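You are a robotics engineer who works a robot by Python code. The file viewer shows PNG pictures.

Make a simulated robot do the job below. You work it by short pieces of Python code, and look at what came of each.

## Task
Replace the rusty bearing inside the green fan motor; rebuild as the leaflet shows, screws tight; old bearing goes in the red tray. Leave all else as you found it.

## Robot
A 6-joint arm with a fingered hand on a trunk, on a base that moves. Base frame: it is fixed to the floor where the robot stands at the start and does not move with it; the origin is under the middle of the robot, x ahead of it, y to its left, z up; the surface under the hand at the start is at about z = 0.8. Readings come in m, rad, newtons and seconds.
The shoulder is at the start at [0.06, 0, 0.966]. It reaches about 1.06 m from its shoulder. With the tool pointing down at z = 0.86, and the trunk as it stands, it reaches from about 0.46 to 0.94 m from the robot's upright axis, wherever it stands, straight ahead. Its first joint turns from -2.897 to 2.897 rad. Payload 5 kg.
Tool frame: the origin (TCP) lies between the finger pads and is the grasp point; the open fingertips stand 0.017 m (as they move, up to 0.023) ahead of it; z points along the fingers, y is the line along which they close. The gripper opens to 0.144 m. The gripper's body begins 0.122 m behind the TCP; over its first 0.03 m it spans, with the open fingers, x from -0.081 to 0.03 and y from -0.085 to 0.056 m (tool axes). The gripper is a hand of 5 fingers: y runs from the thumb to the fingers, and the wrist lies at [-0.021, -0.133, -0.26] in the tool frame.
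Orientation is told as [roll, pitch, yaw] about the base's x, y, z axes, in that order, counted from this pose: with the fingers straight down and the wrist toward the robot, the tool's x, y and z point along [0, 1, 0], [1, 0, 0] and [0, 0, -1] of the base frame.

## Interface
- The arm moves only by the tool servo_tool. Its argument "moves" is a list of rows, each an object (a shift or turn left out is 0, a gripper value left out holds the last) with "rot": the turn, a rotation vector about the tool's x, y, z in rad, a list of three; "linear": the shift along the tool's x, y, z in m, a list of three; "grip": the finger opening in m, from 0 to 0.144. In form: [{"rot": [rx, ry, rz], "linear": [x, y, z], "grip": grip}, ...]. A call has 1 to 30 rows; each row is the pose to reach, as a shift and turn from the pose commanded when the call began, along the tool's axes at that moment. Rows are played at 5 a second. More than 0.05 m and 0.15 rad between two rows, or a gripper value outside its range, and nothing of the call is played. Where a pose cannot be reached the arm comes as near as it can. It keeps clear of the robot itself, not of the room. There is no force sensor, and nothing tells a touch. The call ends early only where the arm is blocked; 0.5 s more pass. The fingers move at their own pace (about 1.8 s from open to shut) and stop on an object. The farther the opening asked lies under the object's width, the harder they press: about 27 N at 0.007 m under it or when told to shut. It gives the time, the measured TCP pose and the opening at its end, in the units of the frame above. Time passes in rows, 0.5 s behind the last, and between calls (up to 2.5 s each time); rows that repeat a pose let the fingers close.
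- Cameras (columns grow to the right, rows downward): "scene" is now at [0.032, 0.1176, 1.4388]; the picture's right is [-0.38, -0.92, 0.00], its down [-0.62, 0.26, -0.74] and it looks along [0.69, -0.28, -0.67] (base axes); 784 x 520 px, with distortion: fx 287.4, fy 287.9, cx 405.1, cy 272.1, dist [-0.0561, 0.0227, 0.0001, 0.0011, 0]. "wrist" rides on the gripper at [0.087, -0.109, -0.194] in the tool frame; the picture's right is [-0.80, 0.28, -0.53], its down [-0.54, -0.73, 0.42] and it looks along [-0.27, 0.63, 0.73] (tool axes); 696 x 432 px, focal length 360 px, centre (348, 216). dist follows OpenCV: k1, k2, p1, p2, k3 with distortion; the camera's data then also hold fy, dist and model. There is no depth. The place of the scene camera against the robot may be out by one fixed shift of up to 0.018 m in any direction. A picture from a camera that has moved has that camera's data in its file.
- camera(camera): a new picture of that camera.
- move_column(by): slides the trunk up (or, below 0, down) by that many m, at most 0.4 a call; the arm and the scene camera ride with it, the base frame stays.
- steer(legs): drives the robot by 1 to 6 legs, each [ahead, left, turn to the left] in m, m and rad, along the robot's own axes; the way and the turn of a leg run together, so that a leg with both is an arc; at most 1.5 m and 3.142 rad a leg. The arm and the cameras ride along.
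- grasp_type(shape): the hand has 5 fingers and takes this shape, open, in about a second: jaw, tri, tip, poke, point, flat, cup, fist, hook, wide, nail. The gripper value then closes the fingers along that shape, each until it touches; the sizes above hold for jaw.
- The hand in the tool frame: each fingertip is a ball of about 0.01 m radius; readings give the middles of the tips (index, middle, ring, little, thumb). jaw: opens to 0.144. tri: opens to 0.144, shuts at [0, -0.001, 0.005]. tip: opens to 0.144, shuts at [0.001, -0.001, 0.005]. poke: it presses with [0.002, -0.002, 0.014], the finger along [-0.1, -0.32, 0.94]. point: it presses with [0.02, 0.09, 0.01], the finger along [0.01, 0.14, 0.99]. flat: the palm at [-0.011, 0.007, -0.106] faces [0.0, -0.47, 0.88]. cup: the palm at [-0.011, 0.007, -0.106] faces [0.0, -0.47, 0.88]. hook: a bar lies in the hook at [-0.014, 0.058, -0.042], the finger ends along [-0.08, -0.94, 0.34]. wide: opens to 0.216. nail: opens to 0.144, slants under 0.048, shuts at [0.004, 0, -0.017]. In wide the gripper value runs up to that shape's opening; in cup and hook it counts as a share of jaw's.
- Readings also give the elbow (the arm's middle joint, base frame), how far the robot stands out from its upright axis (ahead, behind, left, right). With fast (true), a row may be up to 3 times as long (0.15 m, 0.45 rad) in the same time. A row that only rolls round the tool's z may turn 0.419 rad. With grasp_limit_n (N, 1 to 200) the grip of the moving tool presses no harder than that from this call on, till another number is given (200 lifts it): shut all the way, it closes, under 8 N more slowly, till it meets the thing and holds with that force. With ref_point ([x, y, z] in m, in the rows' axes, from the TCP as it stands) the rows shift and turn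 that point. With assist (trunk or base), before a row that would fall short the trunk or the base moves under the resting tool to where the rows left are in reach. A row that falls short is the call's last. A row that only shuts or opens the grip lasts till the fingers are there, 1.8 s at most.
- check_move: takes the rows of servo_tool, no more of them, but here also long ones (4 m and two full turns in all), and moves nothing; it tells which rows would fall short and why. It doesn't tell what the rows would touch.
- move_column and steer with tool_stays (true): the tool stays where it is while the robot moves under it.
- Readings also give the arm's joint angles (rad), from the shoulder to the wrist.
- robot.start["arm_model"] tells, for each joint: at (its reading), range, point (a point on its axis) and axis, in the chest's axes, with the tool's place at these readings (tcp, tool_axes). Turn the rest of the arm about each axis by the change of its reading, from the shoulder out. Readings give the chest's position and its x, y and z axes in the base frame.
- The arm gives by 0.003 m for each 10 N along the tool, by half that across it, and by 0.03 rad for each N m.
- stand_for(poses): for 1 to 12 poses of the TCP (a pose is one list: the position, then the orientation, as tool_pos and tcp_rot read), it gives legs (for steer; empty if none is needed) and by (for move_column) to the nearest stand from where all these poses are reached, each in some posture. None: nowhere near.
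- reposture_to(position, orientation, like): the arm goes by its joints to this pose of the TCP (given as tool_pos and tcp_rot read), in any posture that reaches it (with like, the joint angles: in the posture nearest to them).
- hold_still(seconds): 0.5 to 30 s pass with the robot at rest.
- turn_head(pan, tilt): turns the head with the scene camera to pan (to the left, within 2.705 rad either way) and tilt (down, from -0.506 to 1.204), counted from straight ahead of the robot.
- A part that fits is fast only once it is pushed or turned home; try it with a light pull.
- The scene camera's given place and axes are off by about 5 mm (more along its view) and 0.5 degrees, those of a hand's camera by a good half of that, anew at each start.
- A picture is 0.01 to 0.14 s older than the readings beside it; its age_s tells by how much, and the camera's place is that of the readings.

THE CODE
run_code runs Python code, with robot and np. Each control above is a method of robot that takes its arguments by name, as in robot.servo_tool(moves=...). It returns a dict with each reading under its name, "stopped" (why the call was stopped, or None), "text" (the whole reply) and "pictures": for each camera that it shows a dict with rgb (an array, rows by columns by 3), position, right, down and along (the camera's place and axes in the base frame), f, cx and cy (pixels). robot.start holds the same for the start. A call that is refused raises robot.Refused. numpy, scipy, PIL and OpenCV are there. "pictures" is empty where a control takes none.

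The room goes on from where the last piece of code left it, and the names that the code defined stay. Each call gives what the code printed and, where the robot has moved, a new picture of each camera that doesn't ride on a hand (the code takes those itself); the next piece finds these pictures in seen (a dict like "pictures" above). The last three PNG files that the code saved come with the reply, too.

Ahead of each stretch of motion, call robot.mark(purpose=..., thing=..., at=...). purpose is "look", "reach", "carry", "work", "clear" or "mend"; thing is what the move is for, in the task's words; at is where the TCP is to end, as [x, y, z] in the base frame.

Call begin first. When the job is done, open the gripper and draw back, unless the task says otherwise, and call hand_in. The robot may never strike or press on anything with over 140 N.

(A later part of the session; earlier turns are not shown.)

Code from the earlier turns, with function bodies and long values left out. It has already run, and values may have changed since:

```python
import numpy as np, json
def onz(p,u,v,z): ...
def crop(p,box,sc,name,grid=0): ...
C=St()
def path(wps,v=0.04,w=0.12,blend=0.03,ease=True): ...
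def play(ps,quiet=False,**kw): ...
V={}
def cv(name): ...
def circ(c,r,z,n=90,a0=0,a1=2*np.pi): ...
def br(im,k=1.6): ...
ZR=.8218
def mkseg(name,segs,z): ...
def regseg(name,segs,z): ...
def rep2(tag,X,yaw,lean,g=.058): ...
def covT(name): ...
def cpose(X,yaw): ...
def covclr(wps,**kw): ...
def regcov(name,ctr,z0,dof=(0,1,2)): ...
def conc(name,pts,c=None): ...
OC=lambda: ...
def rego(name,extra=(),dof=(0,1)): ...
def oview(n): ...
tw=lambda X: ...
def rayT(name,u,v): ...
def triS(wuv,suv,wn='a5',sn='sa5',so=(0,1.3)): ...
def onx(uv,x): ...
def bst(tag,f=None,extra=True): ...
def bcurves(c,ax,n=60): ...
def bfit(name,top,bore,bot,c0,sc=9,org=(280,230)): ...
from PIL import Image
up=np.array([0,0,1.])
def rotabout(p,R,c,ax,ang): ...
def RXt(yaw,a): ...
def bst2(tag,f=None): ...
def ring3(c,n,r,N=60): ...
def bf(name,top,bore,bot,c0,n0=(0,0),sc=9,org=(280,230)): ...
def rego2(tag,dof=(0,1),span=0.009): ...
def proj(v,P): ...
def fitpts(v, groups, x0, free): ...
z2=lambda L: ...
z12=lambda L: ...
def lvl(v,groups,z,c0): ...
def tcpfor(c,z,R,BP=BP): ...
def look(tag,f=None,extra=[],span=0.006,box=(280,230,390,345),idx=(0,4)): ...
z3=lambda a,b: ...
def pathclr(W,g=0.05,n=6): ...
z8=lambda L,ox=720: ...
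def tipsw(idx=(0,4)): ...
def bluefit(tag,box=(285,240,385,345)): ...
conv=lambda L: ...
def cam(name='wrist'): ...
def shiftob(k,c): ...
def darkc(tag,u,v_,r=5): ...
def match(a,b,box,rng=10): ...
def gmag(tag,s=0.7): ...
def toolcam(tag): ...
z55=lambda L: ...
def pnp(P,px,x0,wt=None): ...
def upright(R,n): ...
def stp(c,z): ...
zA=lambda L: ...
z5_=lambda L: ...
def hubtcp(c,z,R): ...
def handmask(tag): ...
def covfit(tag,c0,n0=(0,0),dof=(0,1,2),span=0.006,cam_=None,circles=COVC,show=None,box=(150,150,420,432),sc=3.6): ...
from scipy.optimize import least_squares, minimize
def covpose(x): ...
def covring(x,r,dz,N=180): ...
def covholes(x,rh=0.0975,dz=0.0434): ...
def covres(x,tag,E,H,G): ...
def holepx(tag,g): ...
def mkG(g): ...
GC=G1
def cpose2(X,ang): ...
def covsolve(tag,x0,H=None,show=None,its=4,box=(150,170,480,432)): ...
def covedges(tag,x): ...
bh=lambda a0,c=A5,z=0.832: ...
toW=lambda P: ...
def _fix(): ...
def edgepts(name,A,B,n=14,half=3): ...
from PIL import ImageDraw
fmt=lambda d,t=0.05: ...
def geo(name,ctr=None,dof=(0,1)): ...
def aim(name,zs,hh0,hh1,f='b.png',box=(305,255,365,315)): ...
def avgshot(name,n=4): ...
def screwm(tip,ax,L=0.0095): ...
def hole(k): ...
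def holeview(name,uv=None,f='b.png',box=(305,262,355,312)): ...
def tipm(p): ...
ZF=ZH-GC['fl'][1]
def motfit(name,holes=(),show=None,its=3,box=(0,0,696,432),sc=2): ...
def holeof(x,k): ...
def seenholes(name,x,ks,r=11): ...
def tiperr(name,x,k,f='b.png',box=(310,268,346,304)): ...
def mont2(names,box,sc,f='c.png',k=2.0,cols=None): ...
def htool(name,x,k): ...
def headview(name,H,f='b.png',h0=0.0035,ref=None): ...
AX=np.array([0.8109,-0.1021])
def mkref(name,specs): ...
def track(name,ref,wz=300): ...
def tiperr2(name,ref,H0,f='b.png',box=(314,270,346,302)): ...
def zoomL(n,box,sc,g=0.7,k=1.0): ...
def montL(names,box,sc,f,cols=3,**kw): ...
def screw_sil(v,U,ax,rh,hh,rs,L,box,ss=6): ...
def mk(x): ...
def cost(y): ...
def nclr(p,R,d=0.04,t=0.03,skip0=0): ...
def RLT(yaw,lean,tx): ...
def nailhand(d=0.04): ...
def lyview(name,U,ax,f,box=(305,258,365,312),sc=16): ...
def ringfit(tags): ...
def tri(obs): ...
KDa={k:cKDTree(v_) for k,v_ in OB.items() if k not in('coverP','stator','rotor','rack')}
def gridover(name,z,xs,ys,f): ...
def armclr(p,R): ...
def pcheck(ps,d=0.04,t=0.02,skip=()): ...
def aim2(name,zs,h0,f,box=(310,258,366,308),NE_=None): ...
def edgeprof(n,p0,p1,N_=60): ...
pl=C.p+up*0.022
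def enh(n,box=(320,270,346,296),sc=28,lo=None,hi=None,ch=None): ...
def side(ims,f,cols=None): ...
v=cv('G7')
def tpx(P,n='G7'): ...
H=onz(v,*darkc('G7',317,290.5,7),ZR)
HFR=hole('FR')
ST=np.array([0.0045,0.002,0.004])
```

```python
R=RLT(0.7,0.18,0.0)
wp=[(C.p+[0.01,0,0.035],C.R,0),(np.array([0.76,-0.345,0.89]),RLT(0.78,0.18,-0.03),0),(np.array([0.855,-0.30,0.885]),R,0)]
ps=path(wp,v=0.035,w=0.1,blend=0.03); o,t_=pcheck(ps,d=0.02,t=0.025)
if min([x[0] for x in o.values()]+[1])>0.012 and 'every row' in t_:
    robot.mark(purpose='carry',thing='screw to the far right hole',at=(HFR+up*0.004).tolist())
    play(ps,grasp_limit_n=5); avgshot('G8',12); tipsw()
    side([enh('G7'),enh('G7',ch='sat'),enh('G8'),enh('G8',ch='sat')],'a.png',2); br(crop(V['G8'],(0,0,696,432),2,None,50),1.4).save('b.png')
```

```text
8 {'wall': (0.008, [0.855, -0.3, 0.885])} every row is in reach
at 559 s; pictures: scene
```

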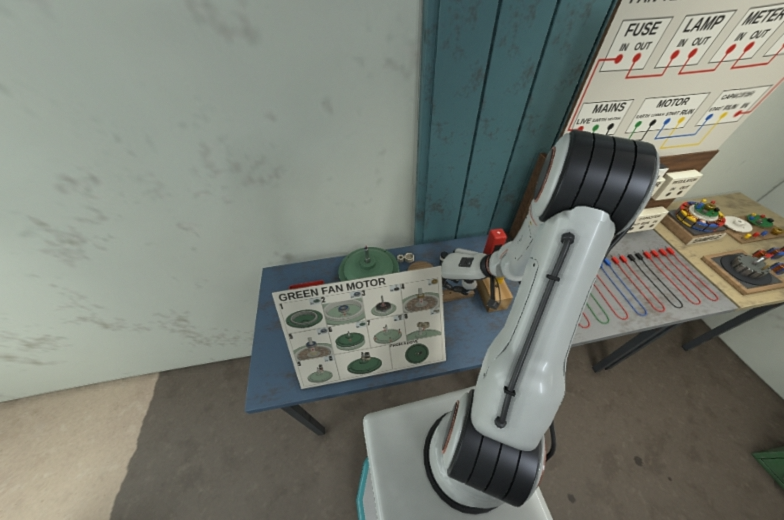

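```python
Wd=KDa['wall'].data
for y0 in np.arange(-0.5,0.1,0.05):
    m=(Wd[:,1]>=y0)&(Wd[:,1]<y0+0.05)
    if m.any(): print(round(y0,2),Wd[m,0].min().round(3),end='; ')
print()
Dd=KDa['dome'].data; rr=np.linalg.norm(Dd[:,:2]-AX,axis=1); print(sorted(set(zip(rr.round(3),Dd[:,2].round(3))))[-12:]); print(GC)
for tx in (0,0.15,0.3):
  for lean in (0.1,0.2,0.3):
    row=[]
    for yaw in (0.1,0.3,0.5,0.7,0.9):
        R=RLT(yaw,lean,tx); p=HFR-up*0.0045-R@ST; c=nclr(p,R,0.02,1); cam_=p+R@np.array([0.087,-0.109,-0.194]); los=cam_-HFR; inward=-(los[:2]@(HFR[:2]-AX))/0.0975/los[2]
        row.append('%4.1f: w%3d d%3d v%.2f'%(yaw,c['wall'][0]*1000,c['dome'][0]*1000,inward))
    print(tx,lean,' | '.join(row))
```

```text
-0.5 0.927; -0.45 0.929; -0.4 0.931; -0.35 0.933; -0.3 0.967; -0.25 0.969; -0.2 0.971; -0.15 0.973; -0.1 0.975; -0.05 0.977; -0.0 0.979; 0.05 0.981; 
[(0.027, 0.88), (0.038, 0.869), (0.048, 0.867), (0.058, 0.864), (0.068, 0.86), (0.077, 0.854), (0.086, 0.84), (0.086, 0.849), (0.097, 0.839), (0.107, 0.828), (0.107, 0.839)]
{'fl': (0.10671998139562333, 0.041511708113938325), 'hub': (0.027413668528859698, 0), 'bore': (0.009375615170536755, 0), 'c2': (0.0683070806251704, 0.019920251473533147), 'h': (0.0975, 0.041511708113938325)}
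0 0.1  0.1: w 32 d -2 v0.80 |  0.3: w 23 d -1 v0.76 |  0.5: w 17 d  1 v0.68 |  0.7: w 13 d  2 v0.58 |  0.9: w 11 d  0 v0.45
0 0.2  0.1: w 33 d -3 v0.94 |  0.3: w 27 d -2 v0.90 |  0.5: w 23 d -1 v0.83 |  0.7: w 20 d  0 v0.72 |  0.9: w 20 d -2 v0.58
0 0.3  0.1: w 35 d -3 v1.10 |  0.3: w 32 d -3 v1.07 |  0.5: w 29 d -2 v1.00 |  0.7: w 29 d -2 v0.88 |  0.9: w 31 d -3 v0.74
0.15 0.1  0.1: w 16 d  0 v0.66 |  0.3: w  8 d  1 v0.64 |  0.5: w  3 d  2 v0.60 |  0.7: w  1 d  1 v0.54 |  0.9: w  2 d -1 v0.45
0.15 0.2  0.1: w 17 d -1 v0.78 |  0.3: w 12 d  0 v0.78 |  0.5: w  9 d  1 v0.74 |  0.7: w  8 d  0 v0.67 |  0.9: w 11 d -2 v0.58
0.15 0.3  0.1: w 18 d -2 v0.93 |  0.3: w 15 d -1 v0.93 |  0.5: w 15 d -1 v0.90 |  0.7: w 16 d -2 v0.83 |  0.9: w 19 d -4 v0.73
0.3 0.1  0.1: w  1 d  2 v0.54 |  0.3: w -6 d  3 v0.55 |  0.5: w-11 d  3 v0.54 |  0.7: w-12 d  2 v0.51 |  0.9: w-10 d -1 v0.46
0.3 0.2  0.1: w  1 d  1 v0.65 |  0.3: w -4 d  1 v0.68 |  0.5: w -5 d  2 v0.67 |  0.7: w -4 d  0 v0.64 |  0.9: w  0 d -3 v0.59
0.3 0.3  0.1: w  3 d  0 v0.79 |  0.3: w  1 d  0 v0.82 |  0.5: w  0 d  0 v0.83 |  0.7: w  3 d -2 v0.80 |  0.9: w  9 d -4 v0.74
at 559 s; pictures: none, as the robot has not moved
```

```python
R=RLT(0.7,0.18,0.0)
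wp=[(C.p+[0.01,0,0.035],C.R,0),(np.array([0.76,-0.345,0.89]),RLT(0.78,0.18,-0.03),0),(np.array([0.825,-0.30,0.888]),R,0),(np.array([0.85,-0.265,0.882]),R,0)]
ps=path(wp,v=0.035,w=0.1,blend=0.03); o,t_=pcheck(ps,d=0.02,t=0.03)
if min([x[0] for x in o.values()]+[1])>0.012 and 'every row' in t_:
    robot.mark(purpose='carry',thing='screw to the far right hole',at=(HFR+up*0.004).tolist())
    play(ps,grasp_limit_n=5); avgshot('G8',12); tipsw()
    side([enh('G7'),enh('G7',ch='sat'),enh('G8'),enh('G8',ch='sat')],'a.png',2); br(crop(V['G8'],(0,0,696,432),2,None,50),1.4).save('b.png')
```

```text
9 {} every row is in reach
t 561.5 pos [ 0.8516 -0.2651  0.885 ] rot [-0.18, 0.002, 0.7] w 0.0 err mm [ 1.6 -0.1  3. ] mrad [-1.3  1.5 -0. ] 
tips [[853.2, -253.6, 899.8], [838.6, -268.0, 903.1]] tool [[5.0, 8.6, -16.0], [2.8, -11.9, -18.9]]
at 562 s; pictures: scene, a.png, b.png
```

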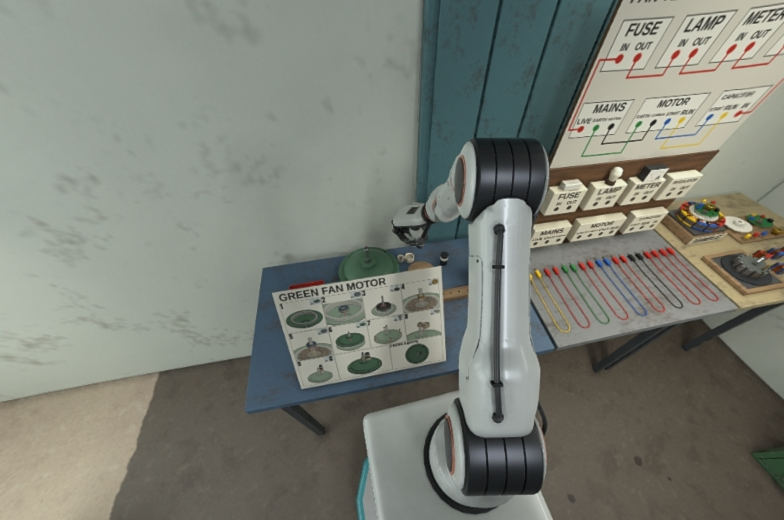

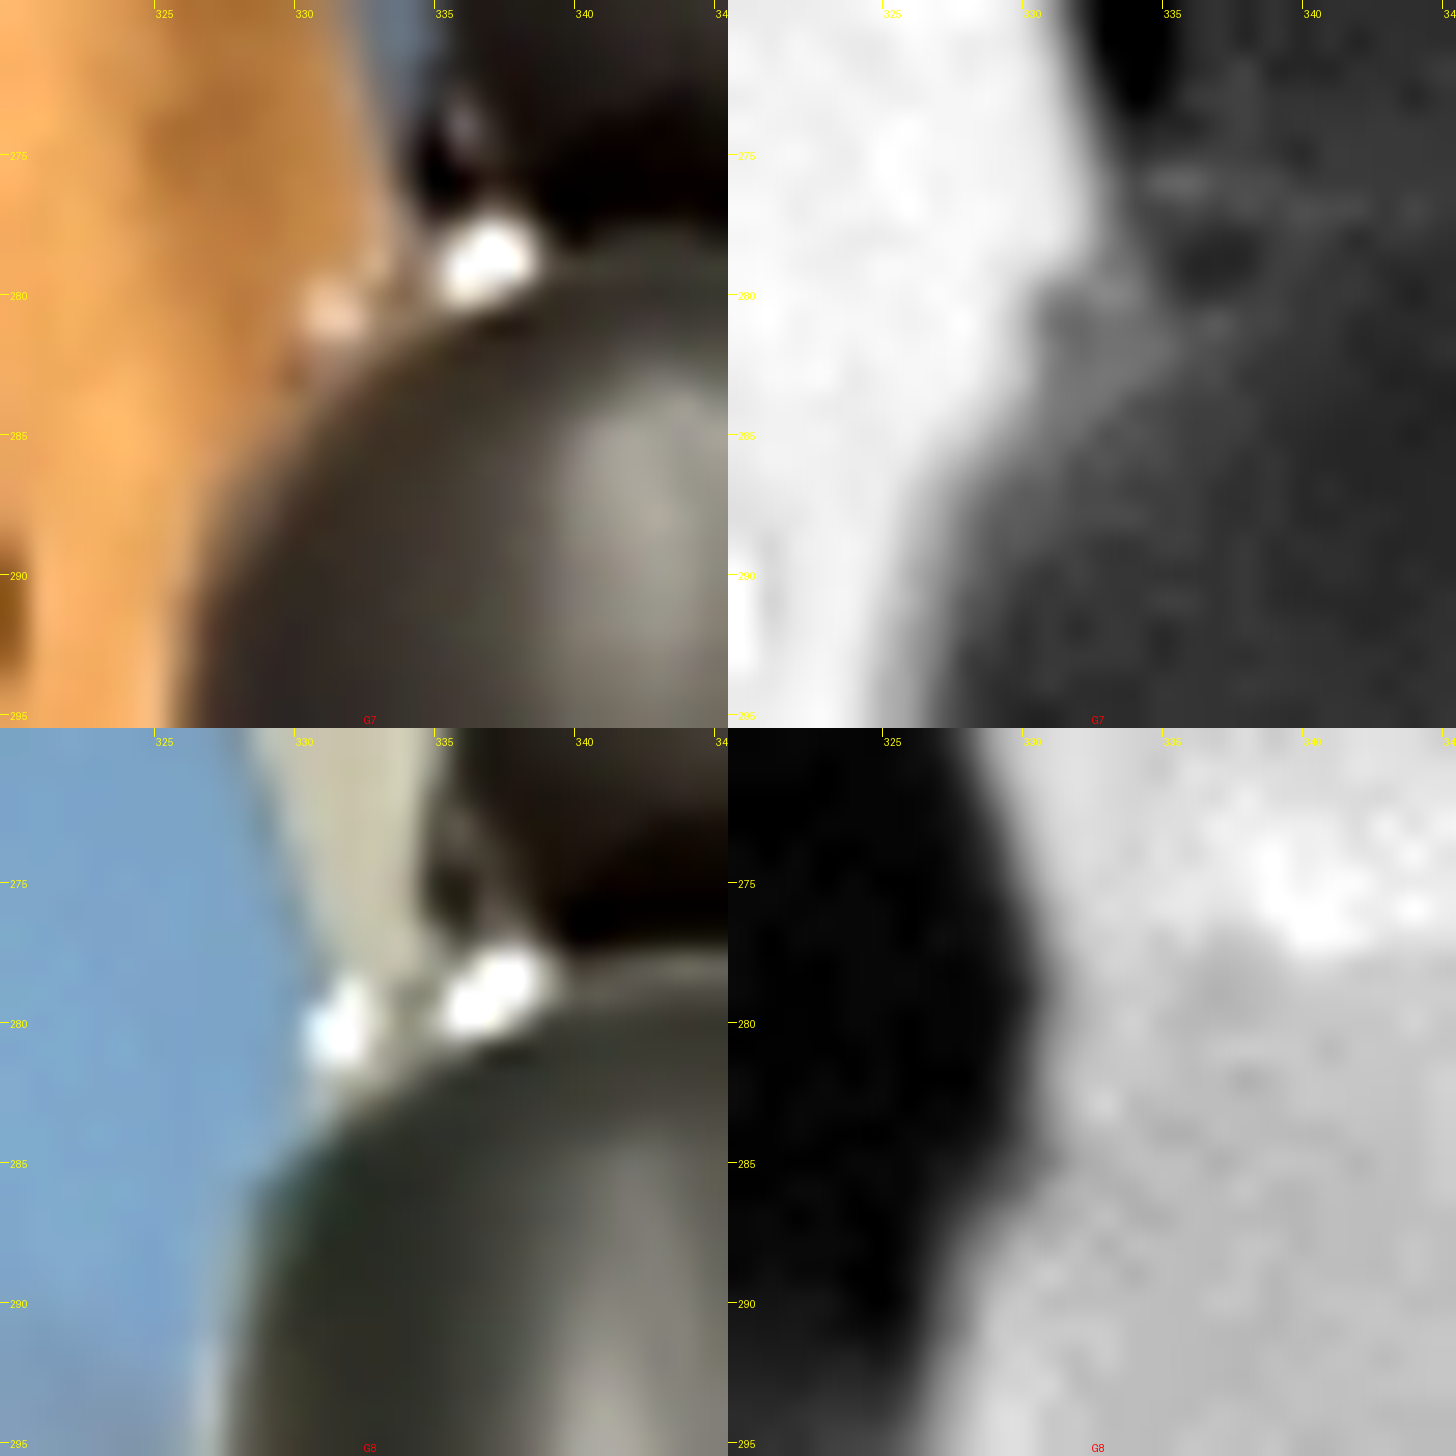

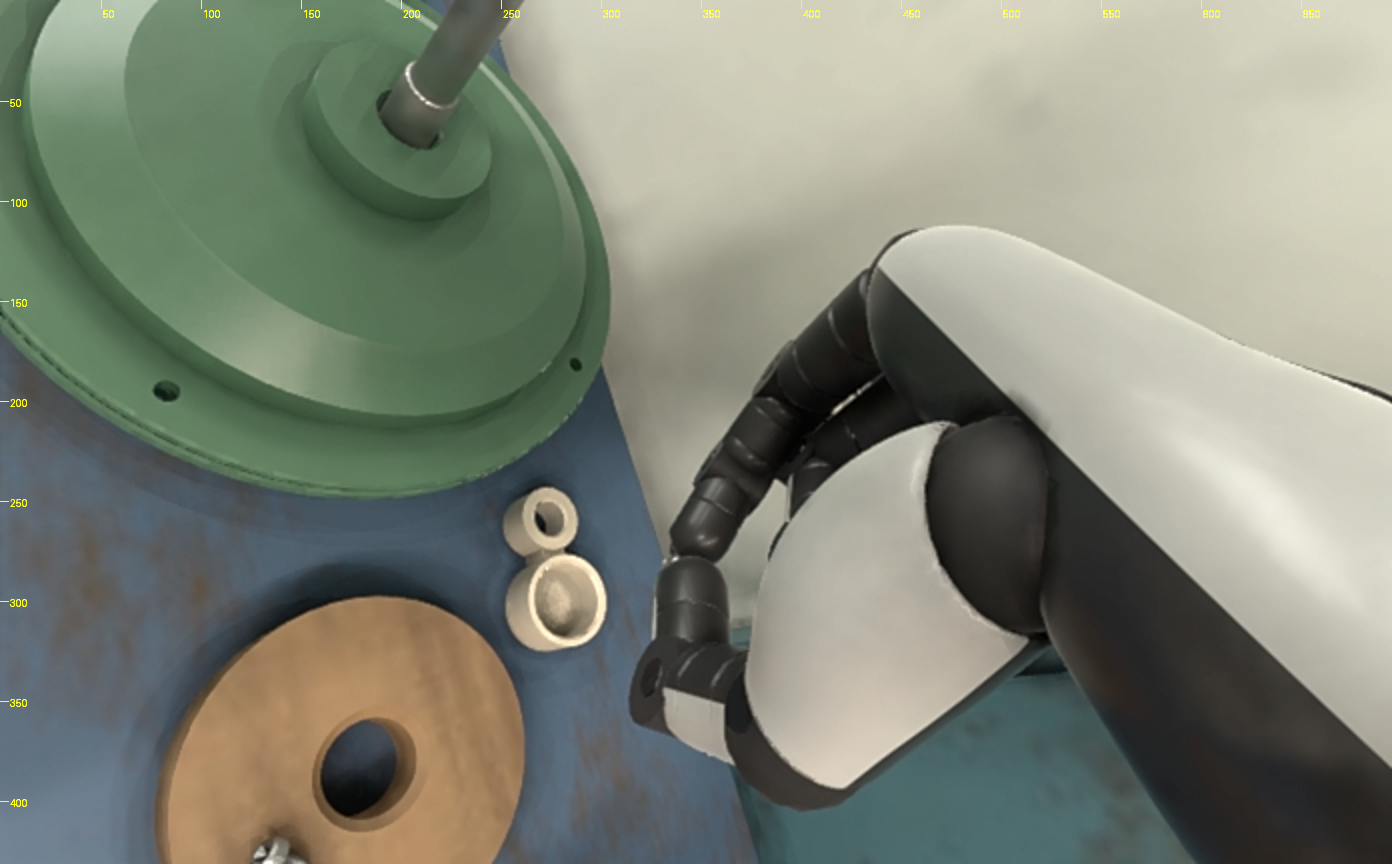

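```python
v=cv('G8'); vt=dict(v); 
def T2W(v,P): return v['tp']+np.atleast_2d(P)@v['tR'].T
def solve_screw(hpx,tpx_,hz=-0.0055,L=0.010):
    f=lambda y:np.r_[tpx([y[0],y[1],hz],'G8')[0]-hpx, tpx(np.array([y[0],y[1],hz])+L*np.array([y[2],y[3],np.sqrt(1-y[2]**2-y[3]**2)]),'G8')[0]-tpx_]
    y=least_squares(f,[0.004,0,0,0.2],x_scale=[1e-3,1e-3,.1,.1]).x; d=np.array([y[2],y[3],np.sqrt(1-y[2]**2-y[3]**2)]); Hc=np.array([y[0],y[1],hz]); return Hc,d,Hc+L*d
ims=[]
for hpx,tp_ in (((338.5,283.7),(333.3,282.5)),((338.5,283.7),(332.8,283.2)),((339.3,283.2),(333.0,282.7))):
    Hc,d,T=solve_screw(hpx,tp_); print((Hc*1000).round(1),d.round(2),(T*1000).round(1))
    box=(320,270,346,296); sc=20; im=enh('G8',box,sc,lo=20,hi=200); dr=ImageDraw.Draw(im)
    for P,r,col in ((Hc-d*0.002,.0041,(255,0,0)),(Hc+d*0.002,.0041,(255,0,0)),(T,.0025,(0,255,0)),(Hc+d*0.002,.0025,(0,255,0))):
        for u,w_ in (tpx(ring3(P,d,r,30),'G8')+.5-box[:2])*sc: dr.ellipse([u-1,w_-1,u+1,w_+1],fill=col)
    ims.append(im)
side(ims,'a.png')
ST=np.array([0.004,0.004,0.0035])
for tx in (0.25,0.35,0.45):
  for lean in (0.0,0.1):
    row=[]
    for yaw in (-1.2,-1.0,-0.8,-0.6,-0.4,-0.2,0.0,0.2):
        R=RLT(yaw,lean,tx); p=HFR-up*0.004-R@ST; c=nclr(p,R,0.02,1)
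        row.append('%4.1f: w%3d d%3d s%3d'%(yaw,c['wall'][0]*1000,c['dome'][0]*1000,c['shaft'][0]*1000))
    print(tx,lean,' | '.join(row))
```

```text
[ 4.3 -0.2 -5.5] [-0.01  0.4   0.91] [4.2 3.9 3.6]
[ 4.3 -0.2 -5.5] [0.   0.35 0.94] [4.3 3.4 3.9]
[ 3.9  0.5 -5.5] [0.04 0.33 0.94] [4.3 3.8 3.9]
0.25 0.0 -1.2: w 18 d  1 s 37 | -1.0: w 35 d  0 s 34 | -0.8: w 26 d  0 s 34 | -0.6: w 20 d  0 s 36 | -0.4: w 16 d  1 s 39 | -0.2: w 14 d  1 s 44 |  0.0: w 12 d  2 s 49 |  0.2: w  1 d  3 s 54
0.25 0.1 -1.2: w -2 d  1 s 42 | -1.0: w 20 d  0 s 37 | -0.8: w 20 d  0 s 34 | -0.6: w 15 d  0 s 33 | -0.4: w 12 d  0 s 34 | -0.2: w 12 d  1 s 37 |  0.0: w 11 d  1 s 39 |  0.2: w  2 d  2 s 42
0.35 0.0 -1.2: w 10 d  2 s 45 | -1.0: w 25 d  2 s 43 | -0.8: w 20 d  2 s 43 | -0.6: w 12 d  2 s 44 | -0.4: w  7 d  2 s 47 | -0.2: w  4 d  2 s 50 |  0.0: w  4 d  2 s 54 |  0.2: w -5 d  3 s 58
0.35 0.1 -1.2: w-13 d  2 s 50 | -1.0: w  5 d  2 s 46 | -0.8: w 13 d  2 s 43 | -0.6: w  7 d  2 s 42 | -0.4: w  3 d  2 s 42 | -0.2: w  3 d  2 s 43 |  0.0: w  2 d  2 s 46 |  0.2: w -7 d  3 s 47
0.45 0.0 -1.2: w -1 d  2 s 53 | -1.0: w 11 d  2 s 52 | -0.8: w 13 d  2 s 52 | -0.6: w  4 d  2 s 53 | -0.4: w -2 d  2 s 55 | -0.2: w -5 d  1 s 57 |  0.0: w -7 d  1 s 59 |  0.2: w-14 d  1 s 62
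0.45 0.1 -1.2: w-17 d  2 s 58 | -1.0: w -8 d  2 s 55 | -0.8: w  8 d  2 s 52 | -0.6: w  0 d  2 s 51 | -0.4: w -3 d  1 s 50 | -0.2: w -5 d  1 s 50 |  0.0: w -6 d  1 s 52 |  0.2: w-11 d  1 s 53
at 562 s; pictures: a.png
```

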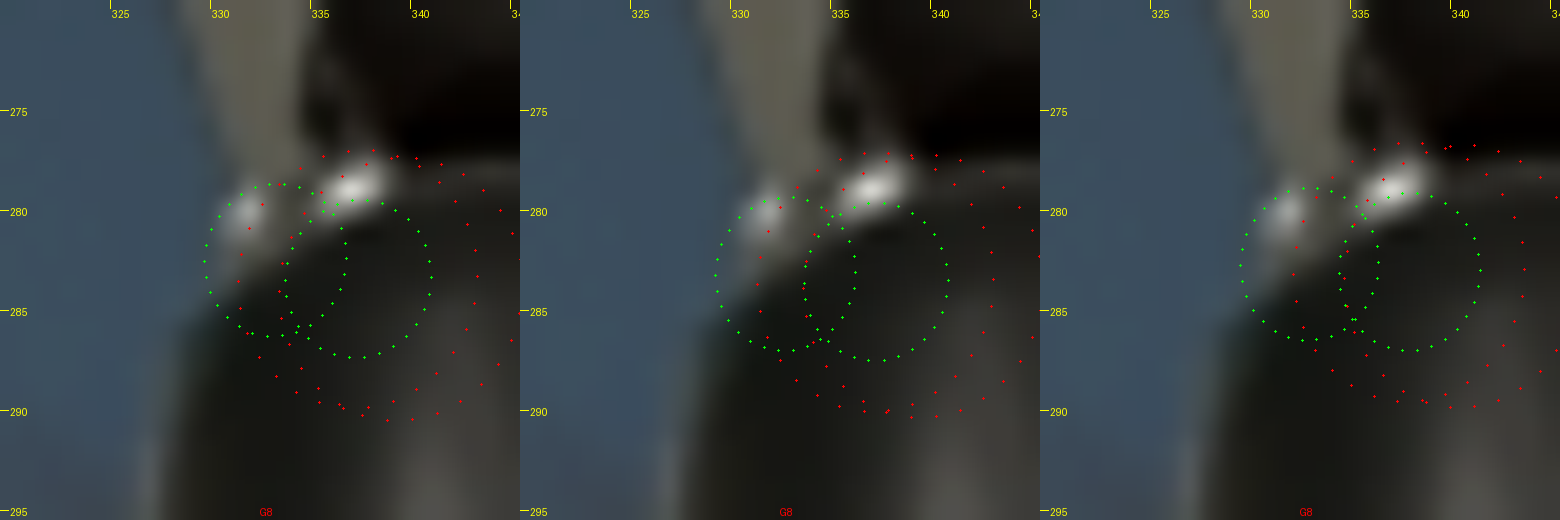

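```python
STIP=np.array([0.0042,0.0037,0.0038]); SD=np.array([0.0,0.36,0.933])
Rf=RLT(-0.6,0.0,0.30); pf=HFR-Rf@STIP
wp=[(pf+[-0.012,-0.03,0.04],RLT(-0.2,0.05,0.15),0),(pf+[0,0,0.025],Rf,0),(pf+up*0.006,Rf,0)]
ps=path(wp,v=0.02,w=0.11,blend=0.012); o,t_=pcheck(ps,d=0.02,t=0.03)
if min([x[0] for k,x in o.items() if k!='dome']+[1])>0.010 and 'every row' in t_:
    play(ps,grasp_limit_n=5); avgshot('G9',10); tipsw()
    side([enh('G9',(314,268,346,300),24,10,160),enh('G8',(314,268,346,300),24,10,160)],'a.png',2); br(crop(V['G9'],(0,0,696,432),2,None,50),1.4).save('b.png')
```

```text
15 {'wall': (0.015, [0.872, -0.176, 0.849]), 'dome': (0.01, [0.872, -0.176, 0.849])} every row is in reach
t 565.2 pos [ 0.8735 -0.1759  0.8523] rot [-0.006, 0.301, -0.603] w 0.0 err mm [1.2 0.3 2.9] mrad [-4.2  4.1 -1.2] 
tips [[886.4, -178.6, 865.6], [870.4, -170.2, 873.9]] tool [[5.0, 7.7, -16.3], [2.8, -11.9, -18.9]]
at 565 s; pictures: scene, a.png, b.png
```

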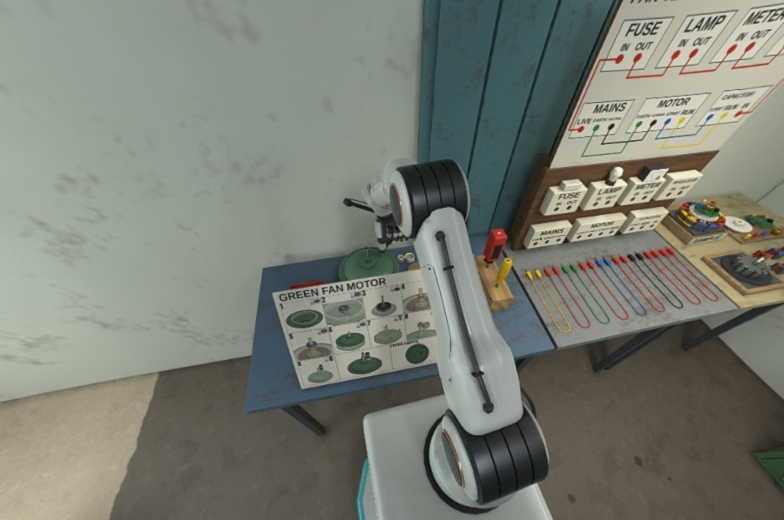

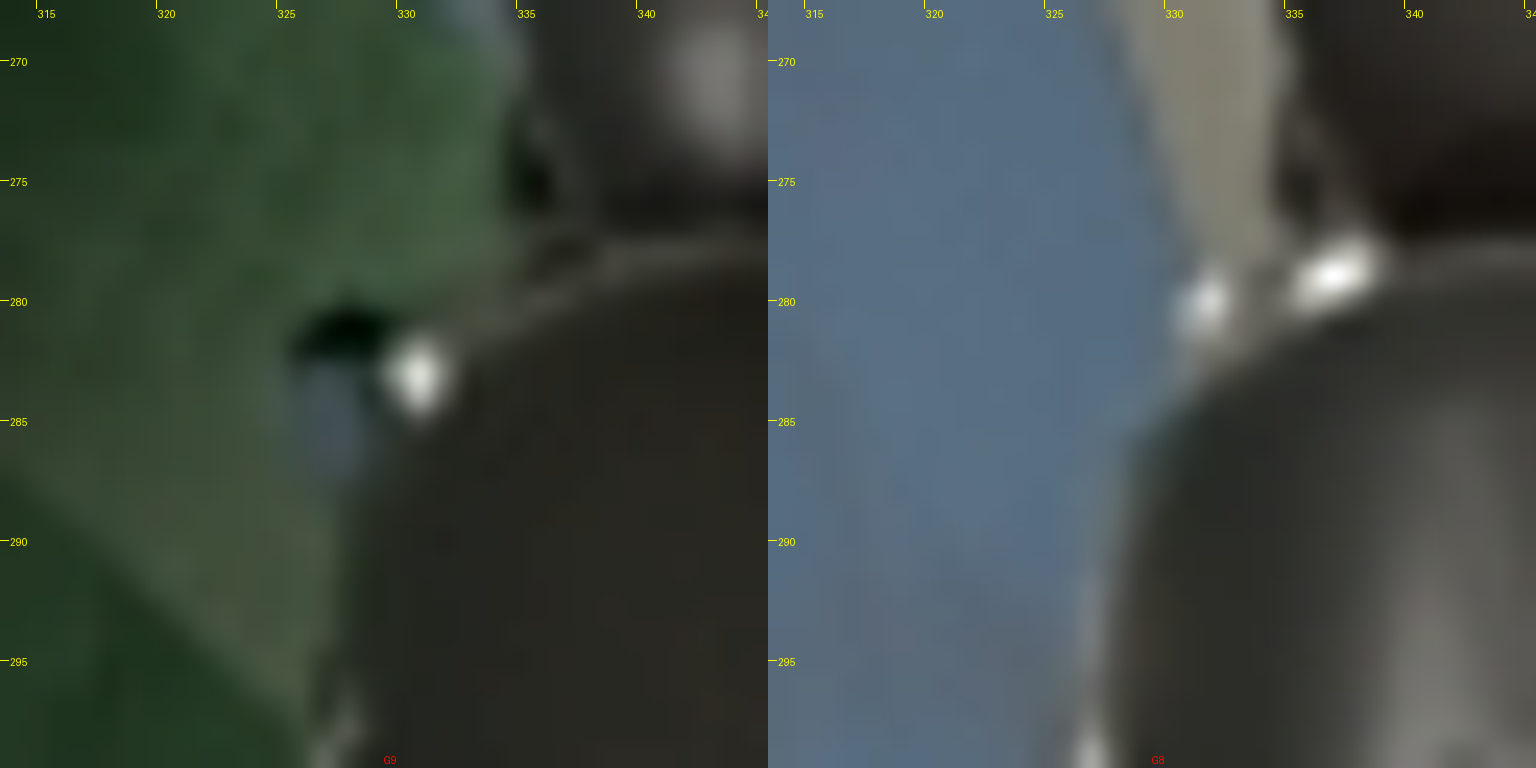

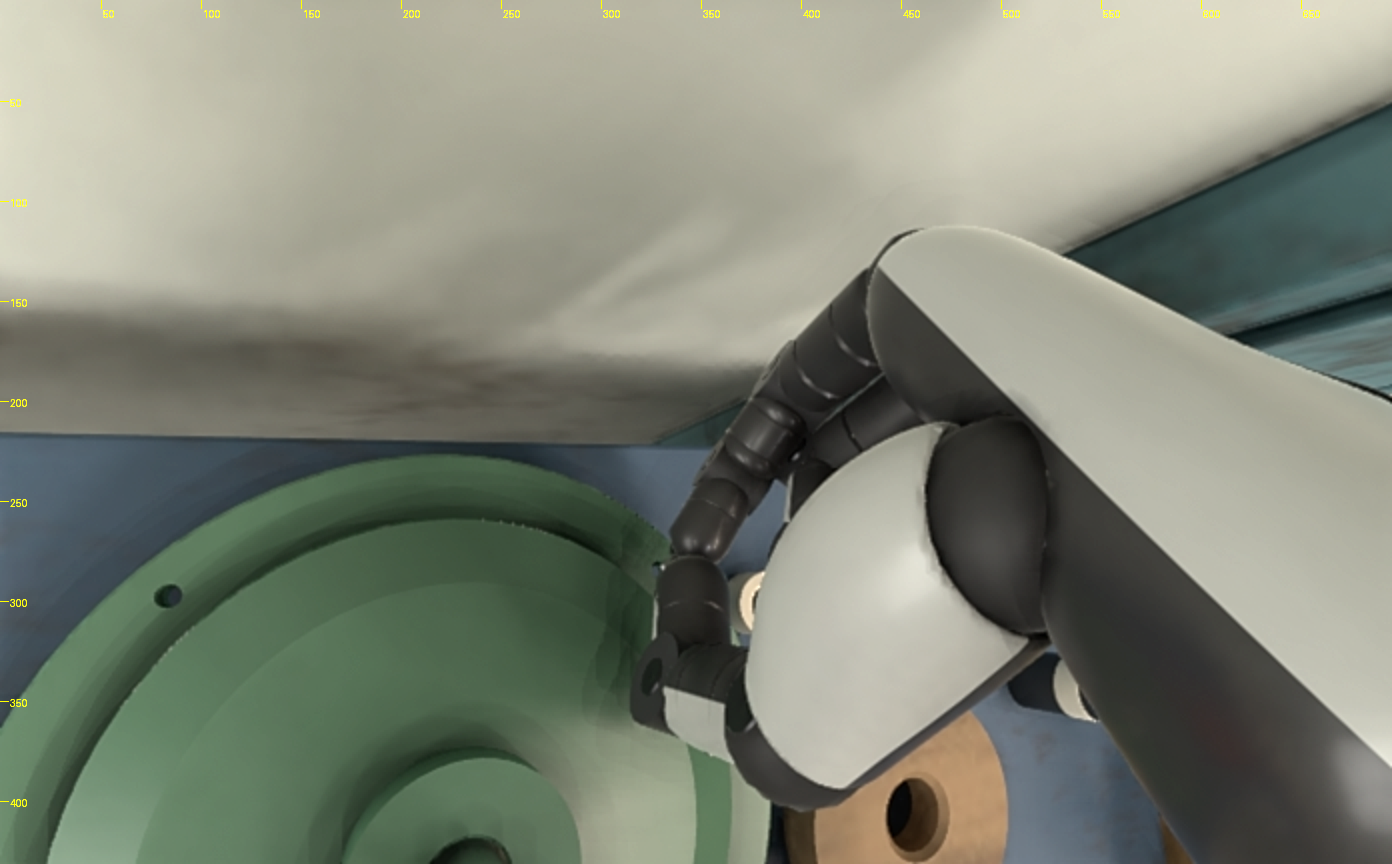

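```python
def enh2(n,box=(320,272,342,294),sc=32,mode='g',rng=None):
    a=V[n]['rgb'].astype(float)[box[1]:box[3],box[0]:box[2]]
    if mode=='g': a=np.repeat((a[...,1]-(a[...,0]+a[...,2])/2)[...,None],3,2)
    elif mode=='l': a=np.repeat(np.log(a.mean(2)+5)[...,None],3,2)
    else: a=np.log(a+5)
    lo_,hi_=rng or (np.percentile(a,1),np.percentile(a,96))
    im=Image.fromarray((np.clip((a-lo_)/(hi_-lo_),0,1)*255).astype(np.uint8)).resize((a.shape[1]*sc,a.shape[0]*sc),Image.BICUBIC); d=ImageDraw.Draw(im)
    for x in range((box[0]//5+1)*5,box[2],5): X=(x+.5-box[0])*sc; d.line([(X,0),(X,8)],fill=(255,255,0)); d.text((X+2,8),str(x),fill=(255,255,0))
    for y in range((box[1]//5+1)*5,box[3],5): Y=(y+.5-box[1])*sc; d.line([(0,Y),(8,Y)],fill=(255,255,0)); d.text((10,Y-4),str(y),fill=(255,255,0))
    d.text((im.width//2,im.height-14),n,fill=(255,0,0)); im.info['box']=box; im.info['sc']=sc; return im
def dots(im,uv,col):
    d=ImageDraw.Draw(im); b=np.array(im.info['box'][:2]); sc=im.info['sc']
    for u,w_ in (np.atleast_2d(uv)+.5-b)*sc: d.ellipse([u-1.5,w_-1.5,u+1.5,w_+1.5],fill=col)
    return im
xG=motfit('G9',[darkc('G9',83,297,11)],show='b.png')
H=holeof(xG,'FR'); v=cv('G9'); print(H, proj(v,H), (v['tR'].T@(H-v['tp'])*1000).round(1))
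ims=[enh2('G9',mode=m) for m in 'gc']
for im in ims[:]:
    im2=im.copy(); im2.info=im.info; dots(im2,proj(v,circ(H[:2],.0029,H[2],30)),(255,0,0)); dots(im2,tpx(ring3(STIP,SD,.0025,24),'G9'),(0,255,255)); ims.append(im2)
side(ims,'a.png',2)
```

```text
G9 motor [ 0.8113 -0.1021  0.8828 -0.8413] rms 0.77 [62, 52, 26] hole res [-0.16 -2.94]
[ 0.8762 -0.1748  0.8413] [[331.405  284.9194]] [2.7 4.7 9.2]
at 565 s; pictures: b.png, a.png
```

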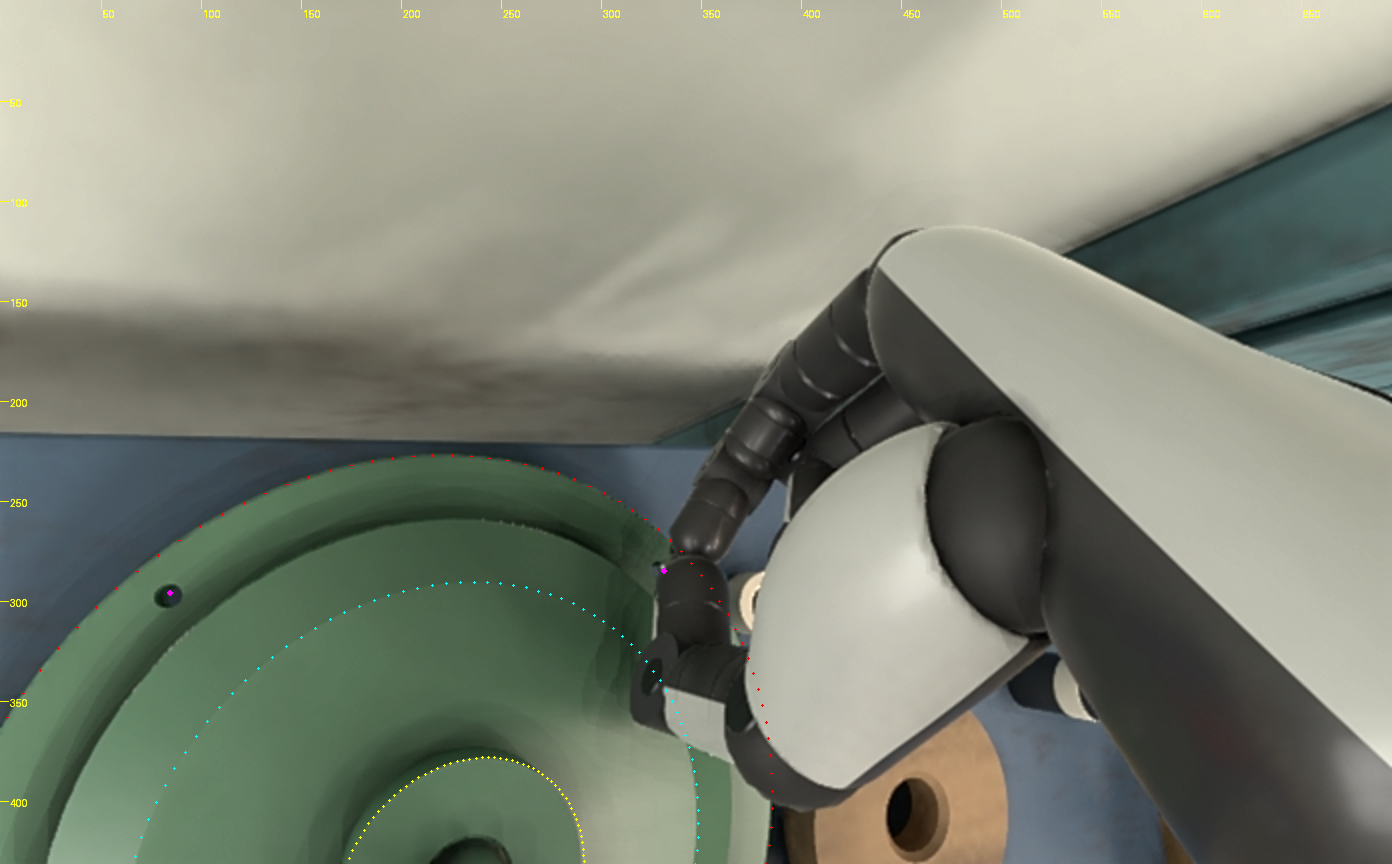

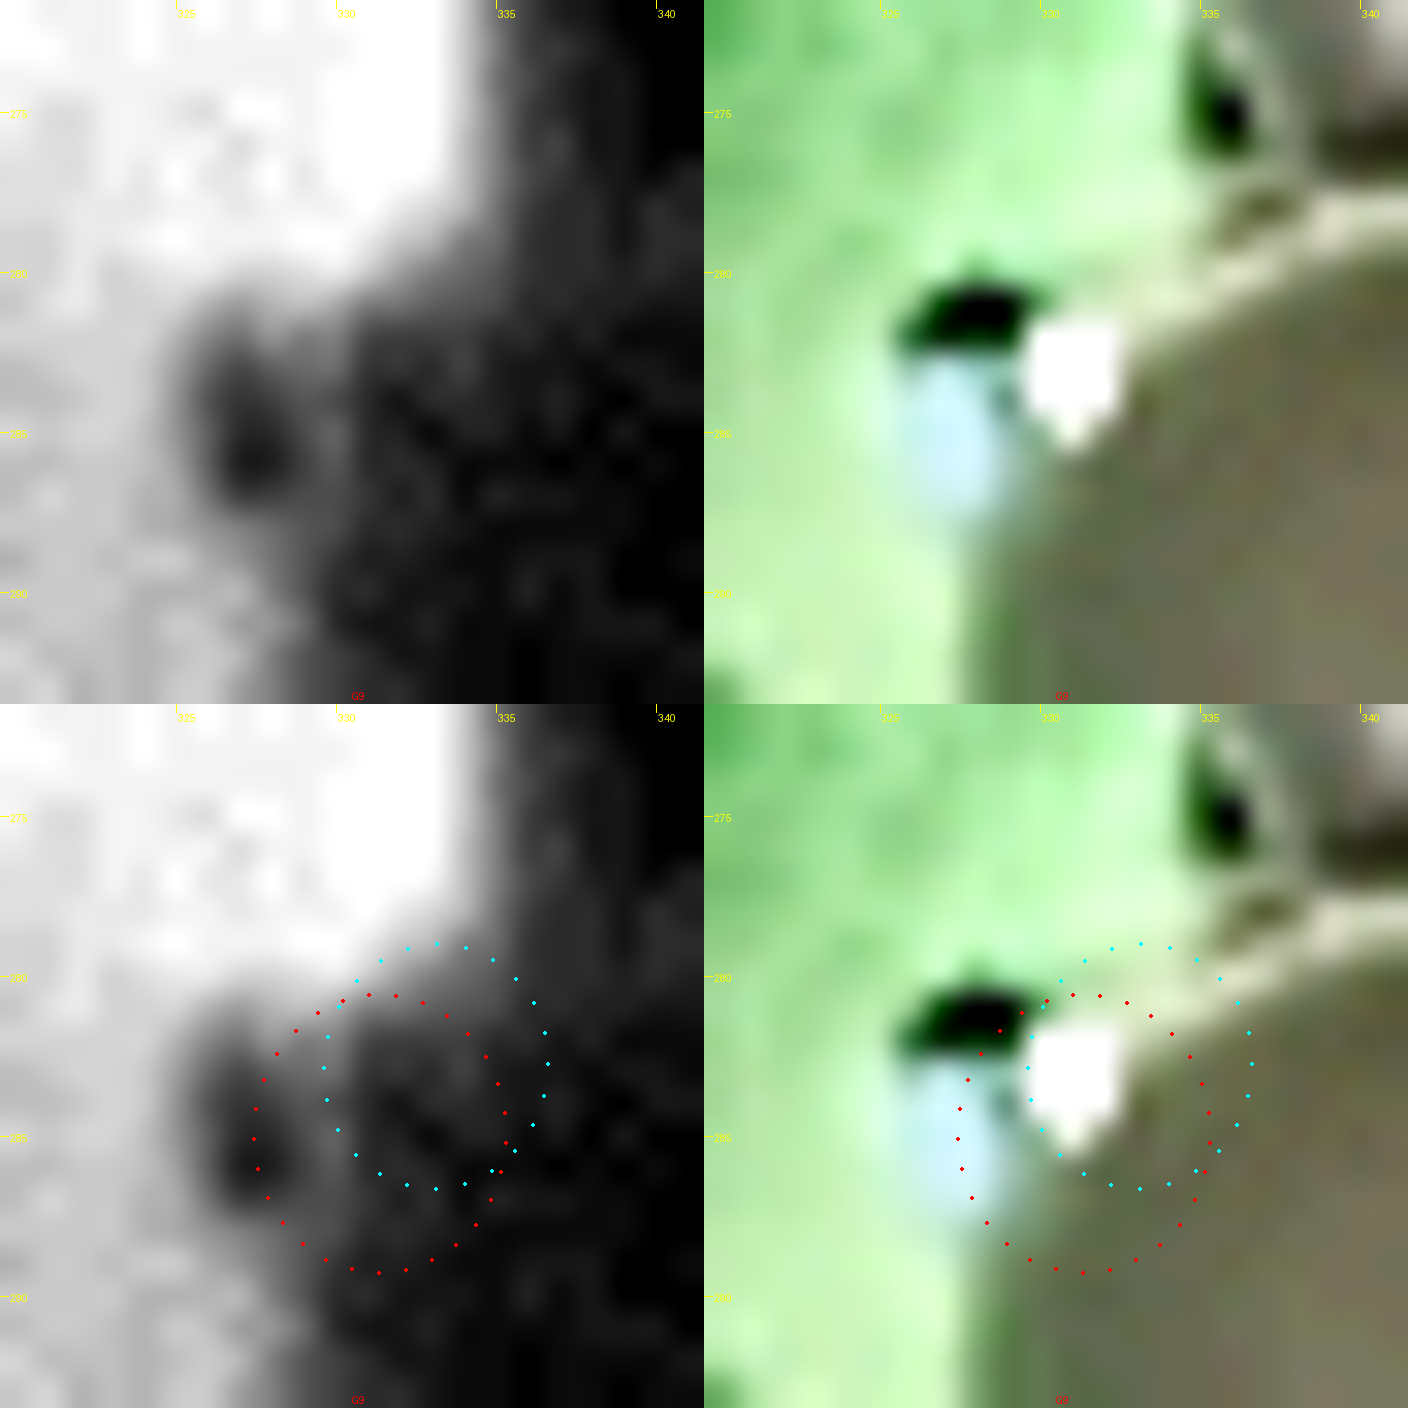

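```python
ims=[enh2('G9',(72,286,94,308),mode=m) for m in 'gc']
v=cv('G9'); 
for im in ims: dots(im,proj(v,circ(onz(v,83.4,296.9,ZF)[:2],.0029,ZF,30)),(255,0,0))
ims2=[enh2('G9',mode=m) for m in 'gc']
for im in ims2: dots(im,proj(v,circ(onz(v,329,284.4,ZF)[:2],.0029,ZF,30)),(255,0,0)); dots(im,tpx(ring3(np.array([.0041,.003,.0039]),SD,.0025,24),'G9'),(0,255,255))
side(ims+ims2,'a.png',2)
for z in (ZF-.002,ZF,ZF+.002): print(z,np.linalg.norm(onz(v,83.4,296.9,z)-onz(v,329,284.4,z))/np.sqrt(2),onz(v,329,284.4,z))
xG=motfit('G9',[(83.4,296.9),(329,284.4)])
xG8=motfit('G8',[darkc('G8',83,195,11),darkc('G8',287,181,7)])
```

```text
0.8366882918860616 0.09845605876396125 [ 0.8766 -0.175   0.8367]
0.8386882918860616 0.09761462421592247 [ 0.8767 -0.1742  0.8387]
0.8406882918860616 0.09677318966788366 [ 0.8767 -0.1733  0.8407]
G9 motor [ 0.8113 -0.1021  0.8826 -0.8358] rms 0.48 [62, 52, 26] hole res [-0.06 -0.    1.7  -0.01]
G8 motor [ 0.8116 -0.1018  0.8813 -0.8322] rms 0.39 [88, 137, 76] hole res [ 0.06 -0.26  0.19  0.03]
at 565 s; pictures: a.png
```

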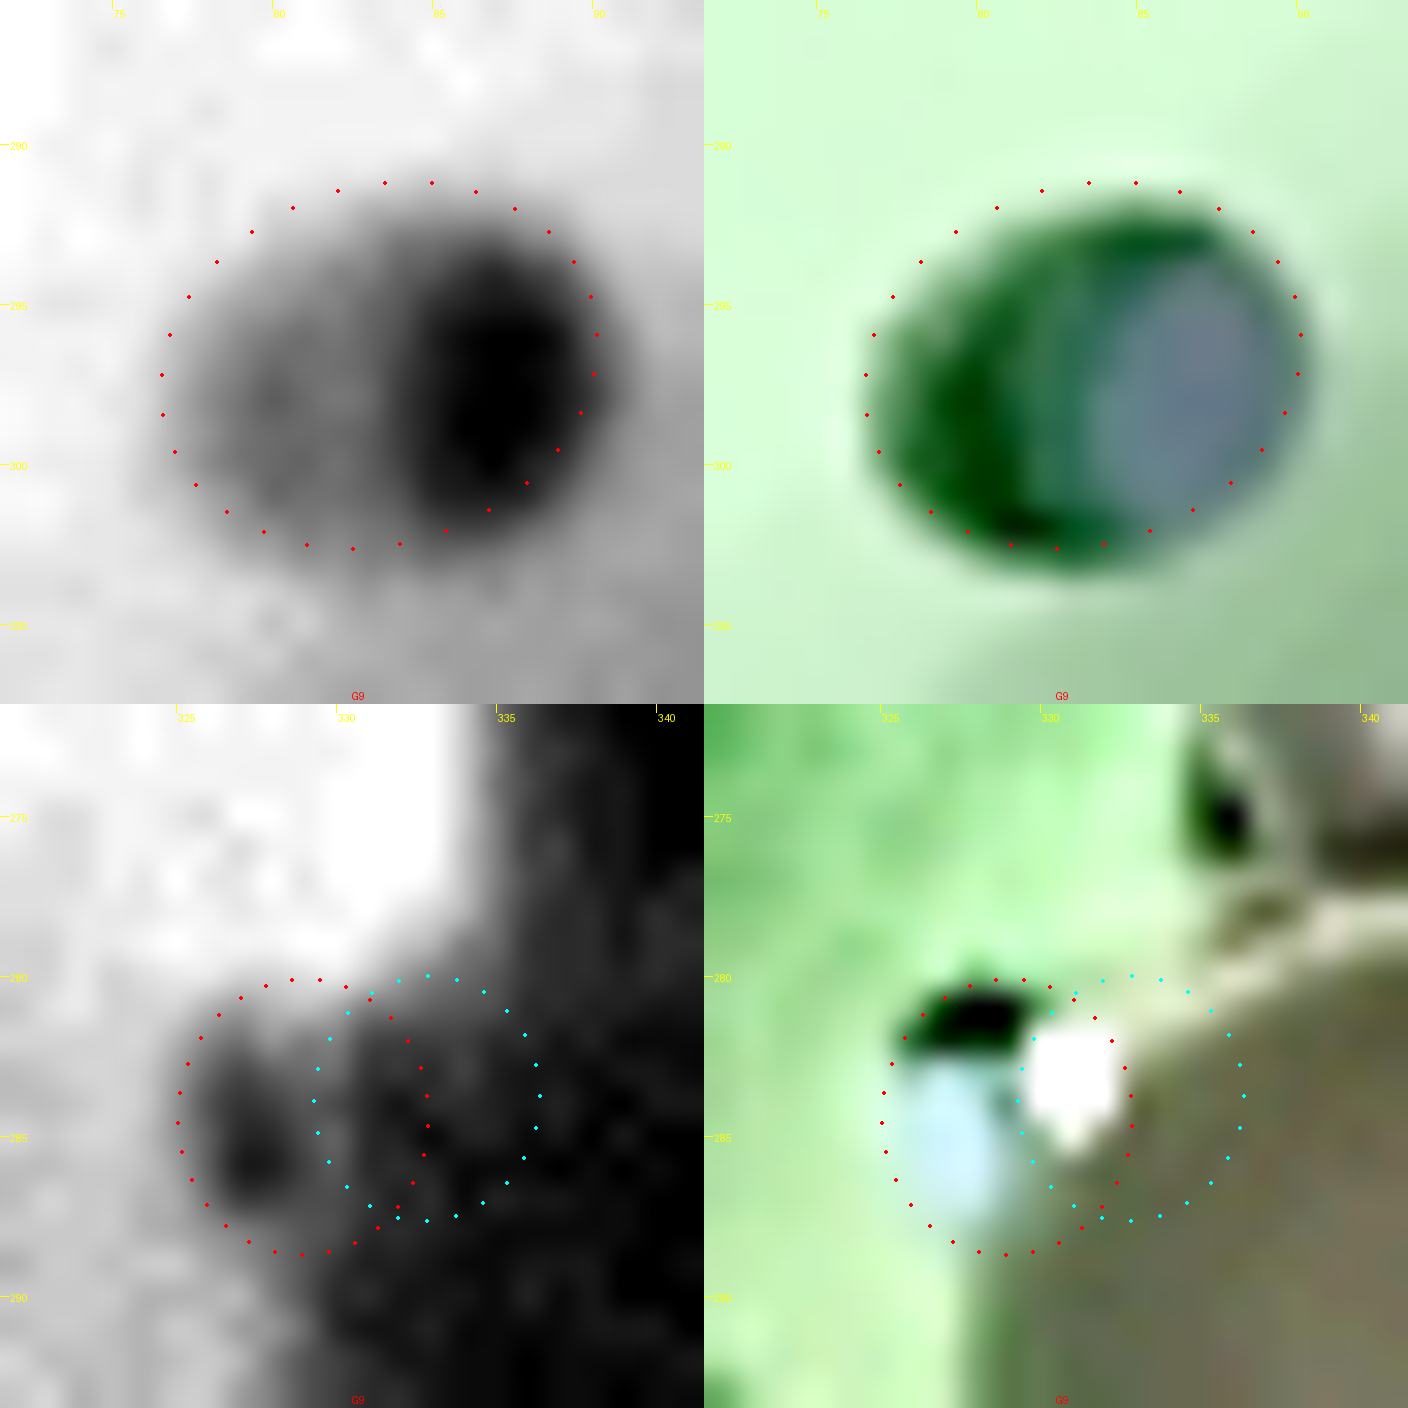

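```python
STIP=np.array([0.0041,0.003,0.0039]); SD=np.array([0.0,0.32,0.947])
def herr(n,uv,z=ZF+0.0005):
    v=cv(n); H=onz(v,*uv,z); T=v['tp']+v['tR']@STIP; print(n,'hole-tip',((H-T)*1000).round(1),'tip-cmd z',round((T[2]-(V[n]['cp']+V[n]['cR']@STIP)[2])*1000,1),'tip px',proj(v,T)[0].round(1)); return H-T
def hview(n,uv=None,box=(320,272,342,294)):
    v=cv(n); ims=[enh2(n,box,mode=m) for m in 'gc']; ims2=[enh2(n,box,mode=m) for m in 'gc']
    for im in ims2:
        if uv is not None: dots(im,proj(v,circ(onz(v,*uv,ZF)[:2],.0029,ZF,30)),(255,0,0))
        dots(im,tpx(ring3(STIP,SD,.0025,24),n),(0,255,255))
    side(ims+ims2,'a.png',2)
e=herr('G9',(329.0,284.4))
p1=C.p+e+up*0.002
play([(C.p+(p1-C.p)*0.6,C.R,0),(p1,C.R,0)],grasp_limit_n=5); avgshot('G10',10); tipsw(); hview('G10',(331.4,283.8))
```

```text
G9 hole-tip [-0.3 -0.4 -7.7] tip-cmd z 2.1 tip px [332.9 283.8]
t 565.8 pos [ 0.8717 -0.1776  0.8445] rot [-0.006, 0.301, -0.603] w 0.0 err mm [-0.3 -1.   0.8] mrad [-4.2  4.1 -1.2] 
tips [[884.6, -180.3, 857.8], [868.6, -171.9, 866.1]] tool [[5.0, 7.7, -16.3], [2.8, -11.9, -18.9]]
at 566 s; pictures: scene, a.png
```

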